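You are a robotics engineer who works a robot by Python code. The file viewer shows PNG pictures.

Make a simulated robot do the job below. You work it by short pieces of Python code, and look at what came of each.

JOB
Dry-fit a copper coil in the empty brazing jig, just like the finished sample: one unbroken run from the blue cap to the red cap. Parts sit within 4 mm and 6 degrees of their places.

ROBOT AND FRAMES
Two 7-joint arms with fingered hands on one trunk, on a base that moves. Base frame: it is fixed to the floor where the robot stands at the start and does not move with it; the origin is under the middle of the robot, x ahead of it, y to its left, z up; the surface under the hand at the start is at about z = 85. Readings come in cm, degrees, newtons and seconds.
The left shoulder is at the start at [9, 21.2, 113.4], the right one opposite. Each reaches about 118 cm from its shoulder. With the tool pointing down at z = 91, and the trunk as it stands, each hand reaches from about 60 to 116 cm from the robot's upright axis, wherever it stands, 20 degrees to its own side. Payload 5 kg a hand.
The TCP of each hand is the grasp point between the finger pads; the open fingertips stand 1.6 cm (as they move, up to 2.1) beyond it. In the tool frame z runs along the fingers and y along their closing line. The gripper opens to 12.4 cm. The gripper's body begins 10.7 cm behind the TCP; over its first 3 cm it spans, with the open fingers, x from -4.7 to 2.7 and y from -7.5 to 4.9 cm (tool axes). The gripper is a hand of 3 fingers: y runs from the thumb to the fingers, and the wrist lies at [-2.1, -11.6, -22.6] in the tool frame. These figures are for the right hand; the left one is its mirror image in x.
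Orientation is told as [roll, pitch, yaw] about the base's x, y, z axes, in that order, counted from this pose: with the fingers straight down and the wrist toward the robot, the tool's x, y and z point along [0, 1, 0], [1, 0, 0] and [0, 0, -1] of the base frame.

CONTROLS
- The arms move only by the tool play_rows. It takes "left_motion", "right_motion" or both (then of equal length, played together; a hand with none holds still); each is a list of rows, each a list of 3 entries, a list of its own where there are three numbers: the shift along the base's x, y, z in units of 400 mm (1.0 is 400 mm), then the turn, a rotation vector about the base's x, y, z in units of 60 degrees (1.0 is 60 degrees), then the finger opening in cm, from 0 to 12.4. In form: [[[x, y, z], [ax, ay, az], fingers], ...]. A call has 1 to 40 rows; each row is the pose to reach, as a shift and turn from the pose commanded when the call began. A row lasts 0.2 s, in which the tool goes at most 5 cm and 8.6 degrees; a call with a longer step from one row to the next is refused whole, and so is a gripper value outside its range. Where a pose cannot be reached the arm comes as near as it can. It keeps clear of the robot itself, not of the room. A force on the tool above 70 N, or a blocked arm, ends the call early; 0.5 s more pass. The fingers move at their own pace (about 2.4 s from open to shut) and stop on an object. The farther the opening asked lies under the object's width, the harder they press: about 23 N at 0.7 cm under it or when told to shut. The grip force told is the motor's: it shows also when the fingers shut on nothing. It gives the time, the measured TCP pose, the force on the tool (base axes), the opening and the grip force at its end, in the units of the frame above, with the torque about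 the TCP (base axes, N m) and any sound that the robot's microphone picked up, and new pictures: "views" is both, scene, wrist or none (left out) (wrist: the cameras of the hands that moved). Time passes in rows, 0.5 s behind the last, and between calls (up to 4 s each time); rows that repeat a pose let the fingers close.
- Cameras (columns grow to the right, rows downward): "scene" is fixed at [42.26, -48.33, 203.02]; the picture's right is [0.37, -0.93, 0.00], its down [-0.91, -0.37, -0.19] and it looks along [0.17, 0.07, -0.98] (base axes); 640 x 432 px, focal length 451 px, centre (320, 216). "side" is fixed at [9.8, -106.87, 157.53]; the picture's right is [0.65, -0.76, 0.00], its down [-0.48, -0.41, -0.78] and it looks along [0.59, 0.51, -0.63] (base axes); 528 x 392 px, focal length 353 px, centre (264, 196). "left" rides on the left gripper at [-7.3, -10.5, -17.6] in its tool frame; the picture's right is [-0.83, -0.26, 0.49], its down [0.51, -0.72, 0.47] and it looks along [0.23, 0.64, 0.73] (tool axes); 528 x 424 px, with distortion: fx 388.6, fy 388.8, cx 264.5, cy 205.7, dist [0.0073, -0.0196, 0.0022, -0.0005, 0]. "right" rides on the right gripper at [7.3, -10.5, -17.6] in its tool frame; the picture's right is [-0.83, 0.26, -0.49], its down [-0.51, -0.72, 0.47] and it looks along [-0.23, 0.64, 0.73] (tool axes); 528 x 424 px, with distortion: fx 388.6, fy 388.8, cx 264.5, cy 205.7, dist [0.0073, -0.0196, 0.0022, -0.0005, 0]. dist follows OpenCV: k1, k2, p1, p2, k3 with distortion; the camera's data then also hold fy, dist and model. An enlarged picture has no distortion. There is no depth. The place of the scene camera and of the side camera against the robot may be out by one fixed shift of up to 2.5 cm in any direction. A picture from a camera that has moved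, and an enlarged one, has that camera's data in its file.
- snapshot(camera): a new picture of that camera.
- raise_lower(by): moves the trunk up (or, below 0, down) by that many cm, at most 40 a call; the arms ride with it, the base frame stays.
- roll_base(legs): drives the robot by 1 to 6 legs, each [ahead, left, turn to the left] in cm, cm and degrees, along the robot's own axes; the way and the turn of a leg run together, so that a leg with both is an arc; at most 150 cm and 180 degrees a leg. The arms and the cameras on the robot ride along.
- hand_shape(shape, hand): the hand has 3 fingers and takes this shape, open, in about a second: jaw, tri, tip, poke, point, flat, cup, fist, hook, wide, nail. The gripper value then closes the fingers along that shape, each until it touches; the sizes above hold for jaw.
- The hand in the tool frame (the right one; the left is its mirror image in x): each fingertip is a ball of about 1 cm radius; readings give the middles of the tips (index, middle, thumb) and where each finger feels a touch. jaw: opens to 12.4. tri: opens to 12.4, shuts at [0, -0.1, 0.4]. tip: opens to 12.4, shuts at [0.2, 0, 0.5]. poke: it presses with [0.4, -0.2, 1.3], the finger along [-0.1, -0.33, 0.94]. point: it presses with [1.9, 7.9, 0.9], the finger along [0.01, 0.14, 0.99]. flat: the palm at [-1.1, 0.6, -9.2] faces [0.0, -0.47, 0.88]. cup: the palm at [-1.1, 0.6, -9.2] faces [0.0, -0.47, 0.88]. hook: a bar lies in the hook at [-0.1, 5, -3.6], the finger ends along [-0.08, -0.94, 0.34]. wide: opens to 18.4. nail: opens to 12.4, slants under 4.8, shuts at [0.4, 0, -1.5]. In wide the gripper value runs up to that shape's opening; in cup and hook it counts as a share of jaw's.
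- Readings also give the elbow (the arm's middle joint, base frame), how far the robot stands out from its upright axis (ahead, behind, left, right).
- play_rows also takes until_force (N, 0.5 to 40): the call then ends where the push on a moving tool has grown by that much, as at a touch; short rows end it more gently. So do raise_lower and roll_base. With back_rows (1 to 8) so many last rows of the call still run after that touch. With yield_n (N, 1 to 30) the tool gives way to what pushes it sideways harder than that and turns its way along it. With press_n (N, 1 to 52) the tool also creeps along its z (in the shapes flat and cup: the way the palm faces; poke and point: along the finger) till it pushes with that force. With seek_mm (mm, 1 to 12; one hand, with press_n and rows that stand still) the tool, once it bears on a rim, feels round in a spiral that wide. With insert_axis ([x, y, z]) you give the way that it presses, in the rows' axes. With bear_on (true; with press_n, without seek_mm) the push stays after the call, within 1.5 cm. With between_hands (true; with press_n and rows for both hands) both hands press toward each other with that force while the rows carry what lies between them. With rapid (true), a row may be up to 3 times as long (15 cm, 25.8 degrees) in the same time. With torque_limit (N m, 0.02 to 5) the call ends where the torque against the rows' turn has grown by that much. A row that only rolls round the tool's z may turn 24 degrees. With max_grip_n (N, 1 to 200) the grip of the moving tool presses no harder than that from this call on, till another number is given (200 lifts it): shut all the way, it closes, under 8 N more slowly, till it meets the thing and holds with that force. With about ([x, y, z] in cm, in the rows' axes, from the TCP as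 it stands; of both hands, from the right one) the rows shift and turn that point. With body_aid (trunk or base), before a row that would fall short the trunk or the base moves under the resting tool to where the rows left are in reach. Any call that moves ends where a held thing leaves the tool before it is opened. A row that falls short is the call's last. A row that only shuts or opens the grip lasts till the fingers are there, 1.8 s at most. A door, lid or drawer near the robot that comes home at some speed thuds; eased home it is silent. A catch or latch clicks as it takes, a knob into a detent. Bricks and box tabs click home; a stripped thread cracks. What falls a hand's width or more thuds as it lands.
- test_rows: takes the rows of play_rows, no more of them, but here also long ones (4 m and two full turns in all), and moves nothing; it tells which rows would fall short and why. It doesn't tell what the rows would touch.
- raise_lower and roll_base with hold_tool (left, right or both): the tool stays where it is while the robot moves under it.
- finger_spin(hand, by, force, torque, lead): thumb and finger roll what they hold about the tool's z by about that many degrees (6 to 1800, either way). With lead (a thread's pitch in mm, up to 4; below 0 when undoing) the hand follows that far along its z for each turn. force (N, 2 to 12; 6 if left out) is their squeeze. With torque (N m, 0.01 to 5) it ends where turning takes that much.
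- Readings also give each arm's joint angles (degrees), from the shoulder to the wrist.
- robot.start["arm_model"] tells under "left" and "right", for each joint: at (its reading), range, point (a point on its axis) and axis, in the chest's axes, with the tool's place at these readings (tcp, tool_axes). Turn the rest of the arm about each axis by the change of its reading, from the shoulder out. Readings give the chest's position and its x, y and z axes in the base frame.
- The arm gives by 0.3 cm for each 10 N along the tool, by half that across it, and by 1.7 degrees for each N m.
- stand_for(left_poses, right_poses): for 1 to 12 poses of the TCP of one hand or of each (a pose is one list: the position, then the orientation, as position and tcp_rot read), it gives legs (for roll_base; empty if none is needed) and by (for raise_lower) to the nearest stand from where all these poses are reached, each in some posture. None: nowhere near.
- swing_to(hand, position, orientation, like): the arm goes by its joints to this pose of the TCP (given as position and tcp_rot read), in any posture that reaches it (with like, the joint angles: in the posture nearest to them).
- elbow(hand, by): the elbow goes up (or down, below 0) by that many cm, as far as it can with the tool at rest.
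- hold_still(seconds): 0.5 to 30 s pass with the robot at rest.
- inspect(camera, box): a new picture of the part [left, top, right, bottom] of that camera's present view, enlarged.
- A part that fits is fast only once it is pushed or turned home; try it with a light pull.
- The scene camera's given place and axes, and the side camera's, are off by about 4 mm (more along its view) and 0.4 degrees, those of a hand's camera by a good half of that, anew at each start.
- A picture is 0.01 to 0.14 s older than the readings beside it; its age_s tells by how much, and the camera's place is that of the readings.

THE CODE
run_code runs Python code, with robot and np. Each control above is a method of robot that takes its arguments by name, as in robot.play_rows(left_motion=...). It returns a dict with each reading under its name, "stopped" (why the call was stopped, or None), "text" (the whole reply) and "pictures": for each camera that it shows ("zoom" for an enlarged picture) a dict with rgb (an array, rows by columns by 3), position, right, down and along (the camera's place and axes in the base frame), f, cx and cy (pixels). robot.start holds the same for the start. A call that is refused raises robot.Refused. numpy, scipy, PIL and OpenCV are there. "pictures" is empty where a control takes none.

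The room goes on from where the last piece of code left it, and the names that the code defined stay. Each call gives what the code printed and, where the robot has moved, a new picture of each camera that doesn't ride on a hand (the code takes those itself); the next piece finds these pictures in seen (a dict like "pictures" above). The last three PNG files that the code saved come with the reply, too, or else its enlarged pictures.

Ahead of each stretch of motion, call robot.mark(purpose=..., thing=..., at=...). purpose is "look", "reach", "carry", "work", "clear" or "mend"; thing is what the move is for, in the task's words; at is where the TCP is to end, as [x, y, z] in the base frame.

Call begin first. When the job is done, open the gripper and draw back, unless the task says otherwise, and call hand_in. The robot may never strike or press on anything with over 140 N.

Request:
begin()

```text
The code runs in /workdir/runs/start0.
time: 0.0
left_position: [74.59, -0.94, 125.04]
left_tcp_rot: [0.1, 0.1, 0.1]
left_ft_force: [-0.2, 0.3, 0.9]
left_ft_torque: [-0.01, 0.01, -0.01]
left_finger_gap: 12.39
left_grip_force: 0.0
left_shape: jaw
left_fingertips: [[-0.9, 7.08, 0.43], [1.56, 7.08, 0.58], [0.03, -7.24, 0.13]]
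left_joint angles: [129.1, 19.8, -52.6, 96.1, 60.1, -115.2, 59.5]
left_elbow: [54.78, 34.62, 119.69]
right_position: [46.44, -48.14, 122.36]
right_tcp_rot: [-0.1, 0.0, 0.0]
right_ft_force: [0.1, -0.6, -0.3]
right_ft_torque: [0.01, -0.02, -0.01]
right_finger_gap: 12.34
right_grip_force: 0.0
right_shape: jaw
right_fingertips: [[0.86, 7.06, 0.41], [-1.54, 7.19, 0.52], [0.06, -7.21, 0.15]]
right_joint angles: [34.1, 85.5, 52.1, 123.4, 95.5, -104.8, 30.9]
right_elbow: [11.28, -69.06, 112.59]
trunk travel left (down, up): [-32.5, 23.8]
robot x, y, heading: [0.08, 0.01, -0.0]
stands out: [84.1, 28.9, 43.7, 77.2]
chest position: [7.42, 0.04, 114.49]
chest axes: [[0.8311, 0.0, -0.5561], [0.0, 1.0, 0.0], [0.5561, 0.0, 0.8311]]
at 0 s; pictures: scene, side
```

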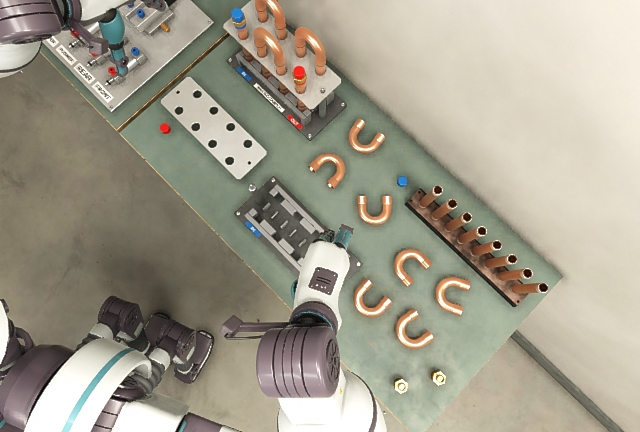

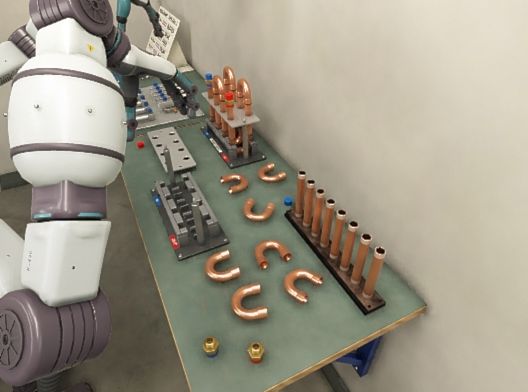

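```python
from PIL import Image
import numpy as np
print(robot.start.keys())
for k,v in robot.start['pictures'].items():
    print(k, {a:b for a,b in v.items() if a!='rgb'}, v['rgb'].shape)
def save(p,name):
    Image.fromarray(np.asarray(p['rgb']).astype(np.uint8)).save(name)
r=robot.inspect(camera='scene',box=[210,0,360,150])
print(r['text']); print({a:b for a,b in r['pictures']['zoom'].items() if a!='rgb'}, r['pictures']['zoom']['rgb'].shape)
save(r['pictures']['zoom'],'a.png')
r=robot.inspect(camera='side',box=[180,55,290,175])
save(r['pictures']['zoom'],'b.png')
r=robot.inspect(camera='side',box=[130,120,260,270])
save(r['pictures']['zoom'],'c.png')
```

```text
dict_keys(['stopped', 'text', 'time', 'left_position', 'left_tcp_rot', 'left_ft_force', 'left_ft_torque', 'left_finger_gap', 'left_grip_force', 'left_shape', 'left_fingertips', 'left_joint angles', 'left_elbow', 'right_position', 'right_tcp_rot', 'right_ft_force', 'right_ft_torque', 'right_finger_gap', 'right_grip_force', 'right_shape', 'right_fingertips', 'right_joint angles', 'right_elbow', 'trunk travel left (down, up)', 'robot x, y, heading', 'stands out', 'chest position', 'chest axes', 'pictures', 'arm_model'])
scene {'position': array([ 42.26, -48.33, 203.02]), 'right': array([ 0.374 , -0.9274,  0.    ]), 'down': array([-0.9113, -0.3675, -0.1855]), 'along': array([ 0.1721,  0.0694, -0.9826]), 'f': 451.1, 'cx': 320.0, 'cy': 216.0, 'age_s': 0.026} (432, 640, 3)
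right {'position': array([ 36.05, -40.88, 139.86]), 'right': array([ 0.2611, -0.8294,  0.4938]), 'down': array([-0.7219, -0.5074, -0.4706]), 'along': array([ 0.6409, -0.2336, -0.7313]), 'f': 388.6, 'cx': 264.5, 'cy': 205.7, 'fy': 388.8, 'dist': array([ 0.0073, -0.0196,  0.0022, -0.0005,  0.    ]), 'model': 'radial', 'age_s': 0.043} (424, 528, 3)
left {'position': array([ 64.14,  -8.35, 142.5 ]), 'right': array([-0.262 , -0.8305, -0.4916]), 'down': array([-0.7221,  0.5066, -0.4709]), 'along': array([ 0.6402,  0.2315, -0.7325]), 'f': 388.6, 'cx': 264.5, 'cy': 205.7, 'fy': 388.8, 'dist': array([ 0.0073, -0.0196,  0.0022, -0.0005,  0.    ]), 'model': 'radial', 'age_s': 0.044} (424, 528, 3)
side {'position': array([   9.8 , -106.87,  157.53]), 'right': array([ 0.649 , -0.7608,  0.    ]), 'down': array([-0.4774, -0.4072, -0.7786]), 'along': array([ 0.5924,  0.5053, -0.6275]), 'f': 352.6, 'cx': 264.0, 'cy': 196.0, 'age_s': 0.039} (392, 528, 3)
2.88 times; it has an f, cx and cy of its own
{'position': array([ 42.26, -48.33, 203.02]), 'right': array([ 0.374 , -0.9274,  0.    ]), 'down': array([-0.9113, -0.3675, -0.1855]), 'along': array([ 0.1721,  0.0694, -0.9826]), 'f': 1299.2, 'cx': 420.8, 'cy': 622.1, 'age_s': 0.026} (432, 640, 3)
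at 0 s; pictures: a.png, b.png, c.png
```

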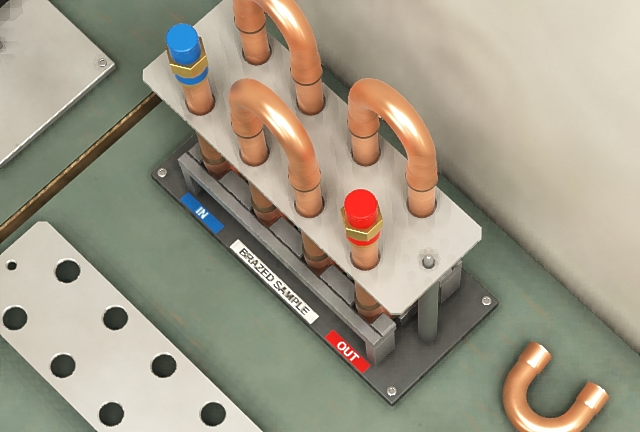

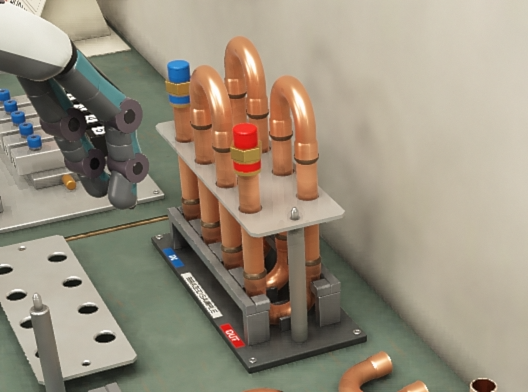

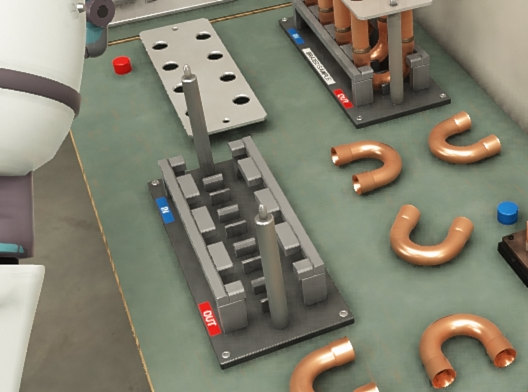

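```python
r=robot.inspect(camera='side',box=[195,60,275,170])
save(r['pictures']['zoom'],'a.png')
r=robot.inspect(camera='side',box=[140,140,240,265])
save(r['pictures']['zoom'],'b.png')
r=robot.inspect(camera='scene',box=[225,165,375,285])
save(r['pictures']['zoom'],'c.png')
```

```text
at 0 s; pictures: a.png, b.png, c.png
```

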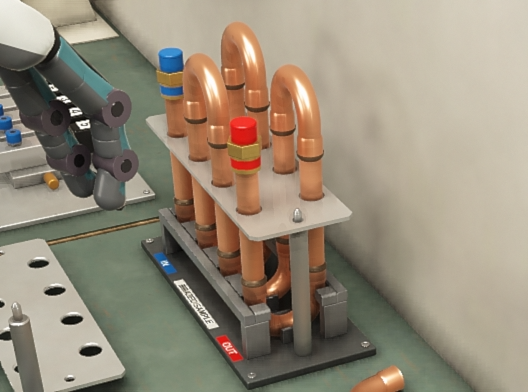

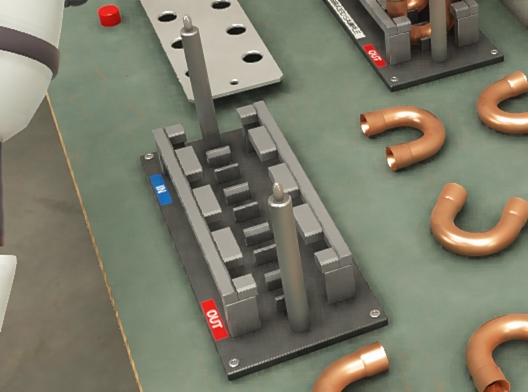

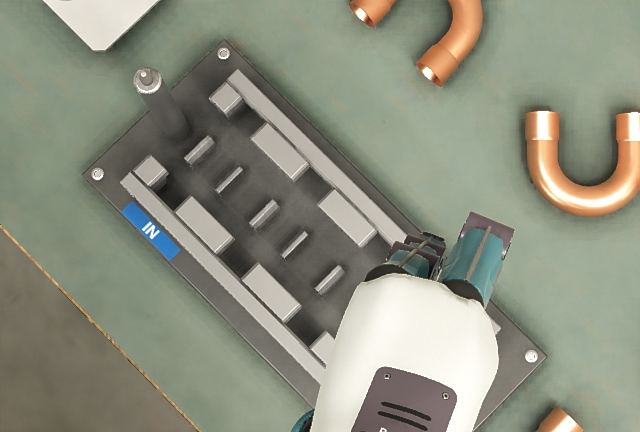

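```python
save(robot.start['pictures']['left'],'a.png')
save(robot.start['pictures']['right'],'b.png')
r=robot.inspect(camera='side',box=[270,155,400,320])
save(r['pictures']['zoom'],'c.png')
print(robot.start['arm_model'])
```

```text
{'left': {'at': [129.05, 19.81, -52.64, 96.14, 60.06, -115.17, 59.49], 'range': [[-66.0, 170.0], [-23.0, 147.0], [-147.0, 147.0], [2.0, 144.0], [-164.0, 164.0], [-115.0, 115.0], [-172.0, 172.0]], 'point': [[2.0, 12.79, 0.0], [2.0, 21.17, 0.0], [12.48, 26.04, 8.51], [36.33, 34.7, 30.66], [35.33, 24.61, 41.13], [27.82, 1.19, 58.37], [33.01, 1.19, 56.56]], 'axis': [[0.0, -1.0, 0.0], [-0.6301, 0.0, 0.7765], [-0.7306, -0.3389, -0.5928], [0.6605, -0.5709, -0.4876], [0.2502, 0.7797, -0.5739], [-0.2837, -0.5077, -0.8135], [-0.9442, 0.0, 0.3293]], 'slides': [False, False, False, False, False, False, False], 'tcp': [49.98, -0.94, 46.06], 'tool_axes': [[0.0, 1.0, -0.0001], [0.8312, 0.0001, 0.5559], [0.5559, 0.0, -0.8312]]}, 'right': {'at': [34.14, 85.47, 52.11, 123.42, 95.5, -104.82, 30.93], 'range': [[-66.0, 170.0], [-23.0, 147.0], [-147.0, 147.0], [2.0, 144.0], [-164.0, 164.0], [-115.0, 115.0], [-172.0, 172.0]], 'point': [[2.0, -12.8, 0.0], [2.0, -21.17, 0.0], [2.64, -35.48, -0.94], [4.36, -69.09, 0.45], [5.07, -65.18, 14.47], [6.01, -50.26, 40.52], [11.21, -50.26, 38.71]], 'axis': [[0.0, -1.0, 0.0], [-0.8277, 0.0, -0.5612], [0.0444, -0.9969, -0.0654], [-0.9968, -0.0485, 0.0639], [0.0314, 0.4969, 0.8672], [0.1691, -0.8578, 0.4854], [0.9443, -0.0001, -0.329]], 'slides': [False, False, False, False, False, False, False], 'tcp': [28.18, -48.12, 28.21], 'tool_axes': [[0.0001, 1.0, 0.0], [0.8311, -0.0001, 0.5561], [0.5561, 0.0, -0.8311]]}}
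at 0 s; pictures: a.png, b.png, c.png
```

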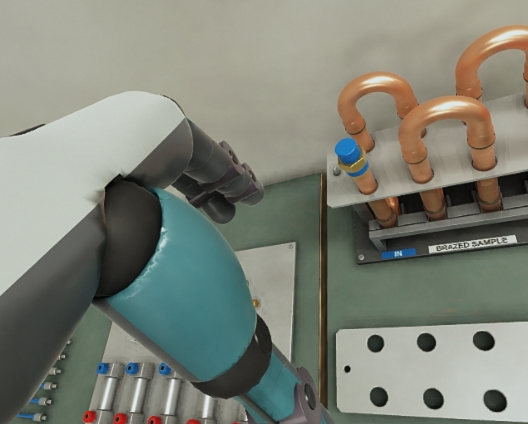

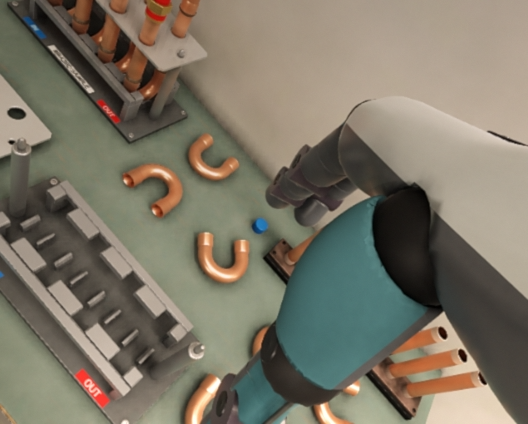

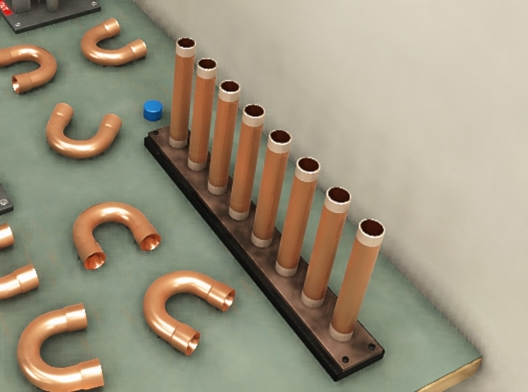

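```python
r=robot.inspect(camera='left',box=[320,20,528,280])
save(r['pictures']['zoom'],'a.png')
r=robot.inspect(camera='right',box=[0,0,215,150])
save(r['pictures']['zoom'],'b.png')
r=robot.inspect(camera='right',box=[0,130,230,424])
save(r['pictures']['zoom'],'c.png')
```

```text
at 0 s; pictures: a.png, b.png, c.png
```

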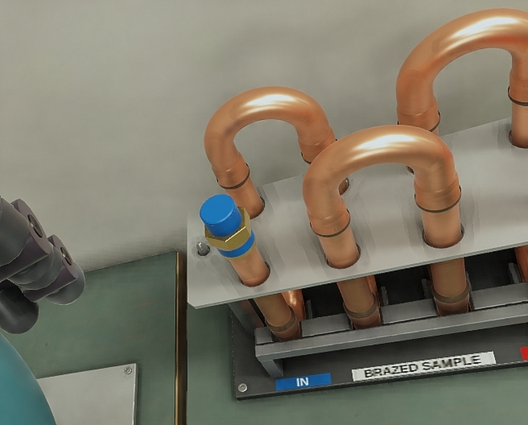

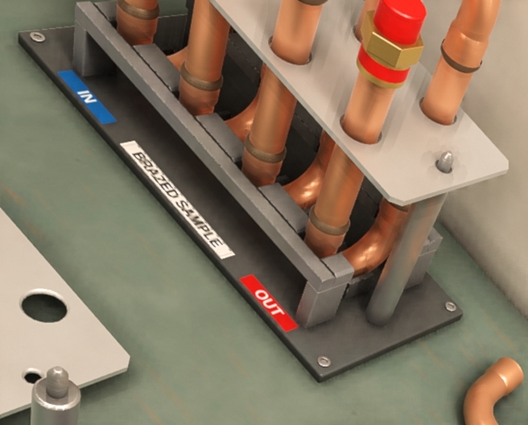

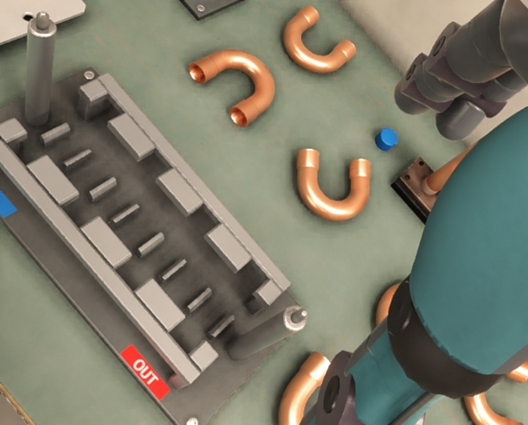

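```python
r=robot.inspect(camera='side',box=[190,315,280,380])
save(r['pictures']['zoom'],'a.png')
r=robot.inspect(camera='scene',box=[375,350,465,410])
save(r['pictures']['zoom'],'b.png')
r=robot.inspect(camera='scene',box=[140,60,290,190])
save(r['pictures']['zoom'],'c.png')
```

```text
at 0 s; pictures: a.png, b.png, c.png
```

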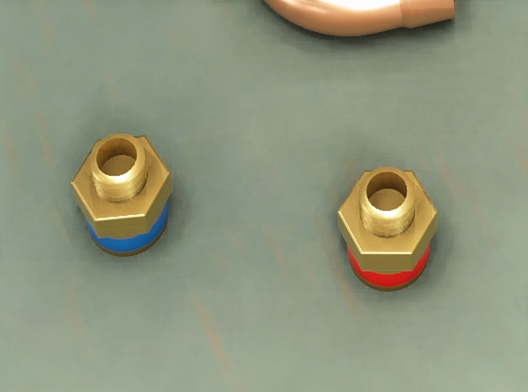

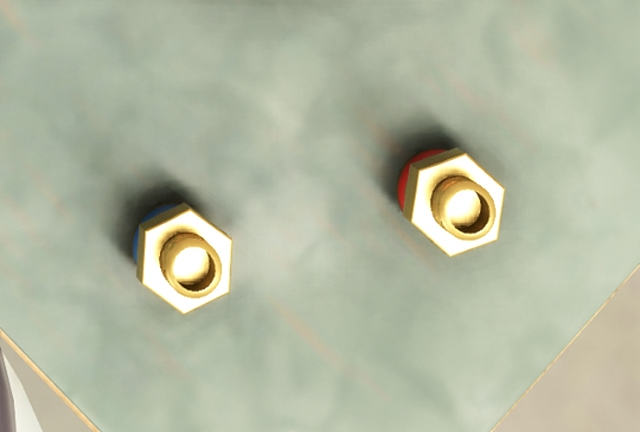

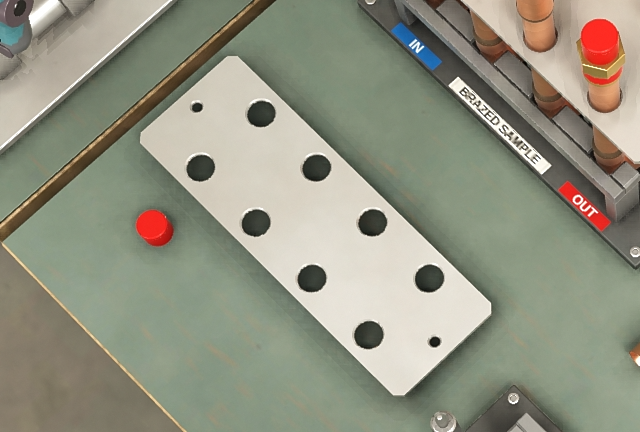

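```python
import cv2, pickle
from PIL import ImageDraw
from scipy.spatial.transform import Rotation as Rot
from scipy.optimize import least_squares
np.set_printoptions(precision=2,suppress=True,linewidth=160)
def camR(p): return np.array([p['right'],p['down'],p['along']],float)
def proj(p,X):
    X=np.atleast_2d(np.array(X,float)); c=(X-np.array(p['position']))@camR(p).T
    x=c[:,0]/c[:,2]; y=c[:,1]/c[:,2]
    if p.get('dist') is not None and np.any(p.get('dist')):
        k1,k2,p1,p2,k3=p['dist']; r2=x*x+y*y; d=1+k1*r2+k2*r2*r2+k3*r2**3
        x,y=x*d+2*p1*x*y+p2*(r2+2*x*x), y*d+p1*(r2+2*y*y)+2*p2*x*y
    return np.stack([p['f']*x+p['cx'],p.get('fy',p['f'])*y+p['cy']],1)
def ray(p,uv):
    x=(uv[0]-p['cx'])/p['f']; y=(uv[1]-p['cy'])/p.get('fy',p['f'])
    if p.get('dist') is not None and np.any(p.get('dist')):
        q=cv2.undistortPoints(np.array([[[x,y]]],float),np.eye(3),np.array(p['dist'],float))[0,0]; x,y=q
    d=camR(p).T@np.array([x,y,1.]); return np.array(p['position'],float),d/np.linalg.norm(d)
def onz(p,uv,z):
    o,d=ray(p,uv); return o+d*(z-o[2])/d[2]
def tri(obs):
    A=np.zeros((3,3)); b=np.zeros(3); rs=[ray(p,uv) for p,uv in obs]
    for o,d in rs:
        M=np.eye(3)-np.outer(d,d); A+=M; b+=M@o
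    X=np.linalg.solve(A,b)
    return X,[float(np.linalg.norm(np.cross(X-o,d))) for o,d in rs]
def zoom(cam,box):
    return robot.inspect(camera=cam,box=[float(b) for b in box])['pictures']['zoom']
def mosaic(cam,box,k=5):
    # high-res undistorted mosaic of a region, as one picture dict
    W,H={'scene':(640,432),'side':(528,392),'left':(528,424),'right':(528,424)}[cam]
    tw,th=W/k,H/k
    tiles=[]
    nx=max(1,int(np.ceil((box[2]-box[0]-tw)/(tw*0.9)))+1); ny=max(1,int(np.ceil((box[3]-box[1]-th)/(th*0.9)))+1)
    for y in np.linspace(box[1],max(box[1],box[3]-th),ny):
        for x in np.linspace(box[0],max(box[0],box[2]-tw),nx):
            x=min(x,W-tw); y=min(y,H-th)
            tiles.append(zoom(cam,[x,y,x+tw,y+th]))
    t0=tiles[0]; f=t0['f']
    cx=max(t['cx']*f/t['f'] for t in tiles); cy=max(t['cy']*f/t['f'] for t in tiles)
    Wm=int(cx+max((W-t['cx'])*f/t['f'] for t in tiles)); Hm=int(cy+max((H-t['cy'])*f/t['f'] for t in tiles))
    out=np.zeros((Hm,Wm,3),np.uint8)
    for t in tiles:
        s=f/t['f']; M=np.array([[s,0,cx-s*t['cx']],[0,s,cy-s*t['cy']]])
        w=cv2.warpAffine(np.asarray(t['rgb']).astype(np.uint8),M,(Wm,Hm),flags=cv2.INTER_LINEAR)
        m=cv2.warpAffine(np.ones((H,W),np.float32),M,(Wm,Hm),flags=cv2.INTER_LINEAR)>0.999
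        out[m]=w[m]
    p={a:t0[a] for a in ['position','right','down','along']}; p.update(f=f,cx=cx,cy=cy,rgb=out); return p
def crop(p,box,s=1.0):
    x0,y0,x1,y1=[int(round(b)) for b in box]; x0=max(x0,0); y0=max(y0,0)
    im=np.asarray(p['rgb']).astype(np.uint8)[y0:y1,x0:x1]
    if s!=1: im=cv2.resize(im,None,fx=s,fy=s,interpolation=cv2.INTER_CUBIC if s>1 else cv2.INTER_AREA)
    q=dict(p); q.update(rgb=im,f=p['f']*s,cx=(p['cx']-x0+0.5)*s-0.5,cy=(p['cy']-y0+0.5)*s-0.5)
    if 'fy' in p: q['fy']=p['fy']*s
    return q
S0=mosaic('scene',[140,0,570,420]); D0=mosaic('side',[125,55,400,375])
R0=mosaic('right',[0,0,310,424]); L0=mosaic('left',[310,20,528,424])
for n,p in dict(S0=S0,D0=D0,R0=R0,L0=L0).items():
    print(n,p['rgb'].shape,p['f'],p['cx'],p['cy']); save(p,n+'.png')
import os; print(os.getcwd())
```

```text
S0 (2100, 2150, 3) 2255.6 900.0 1080.0
D0 (1600, 1375, 3) 1762.9 695.0 705.0
R0 (2088, 1530, 3) 1904.7 1306.0 1018.4
L0 (2020, 1094, 3) 1932.4 -225.97855636157843 932.7989943431804
/workdir/runs/start0
at 0 s; pictures: D0.png
```

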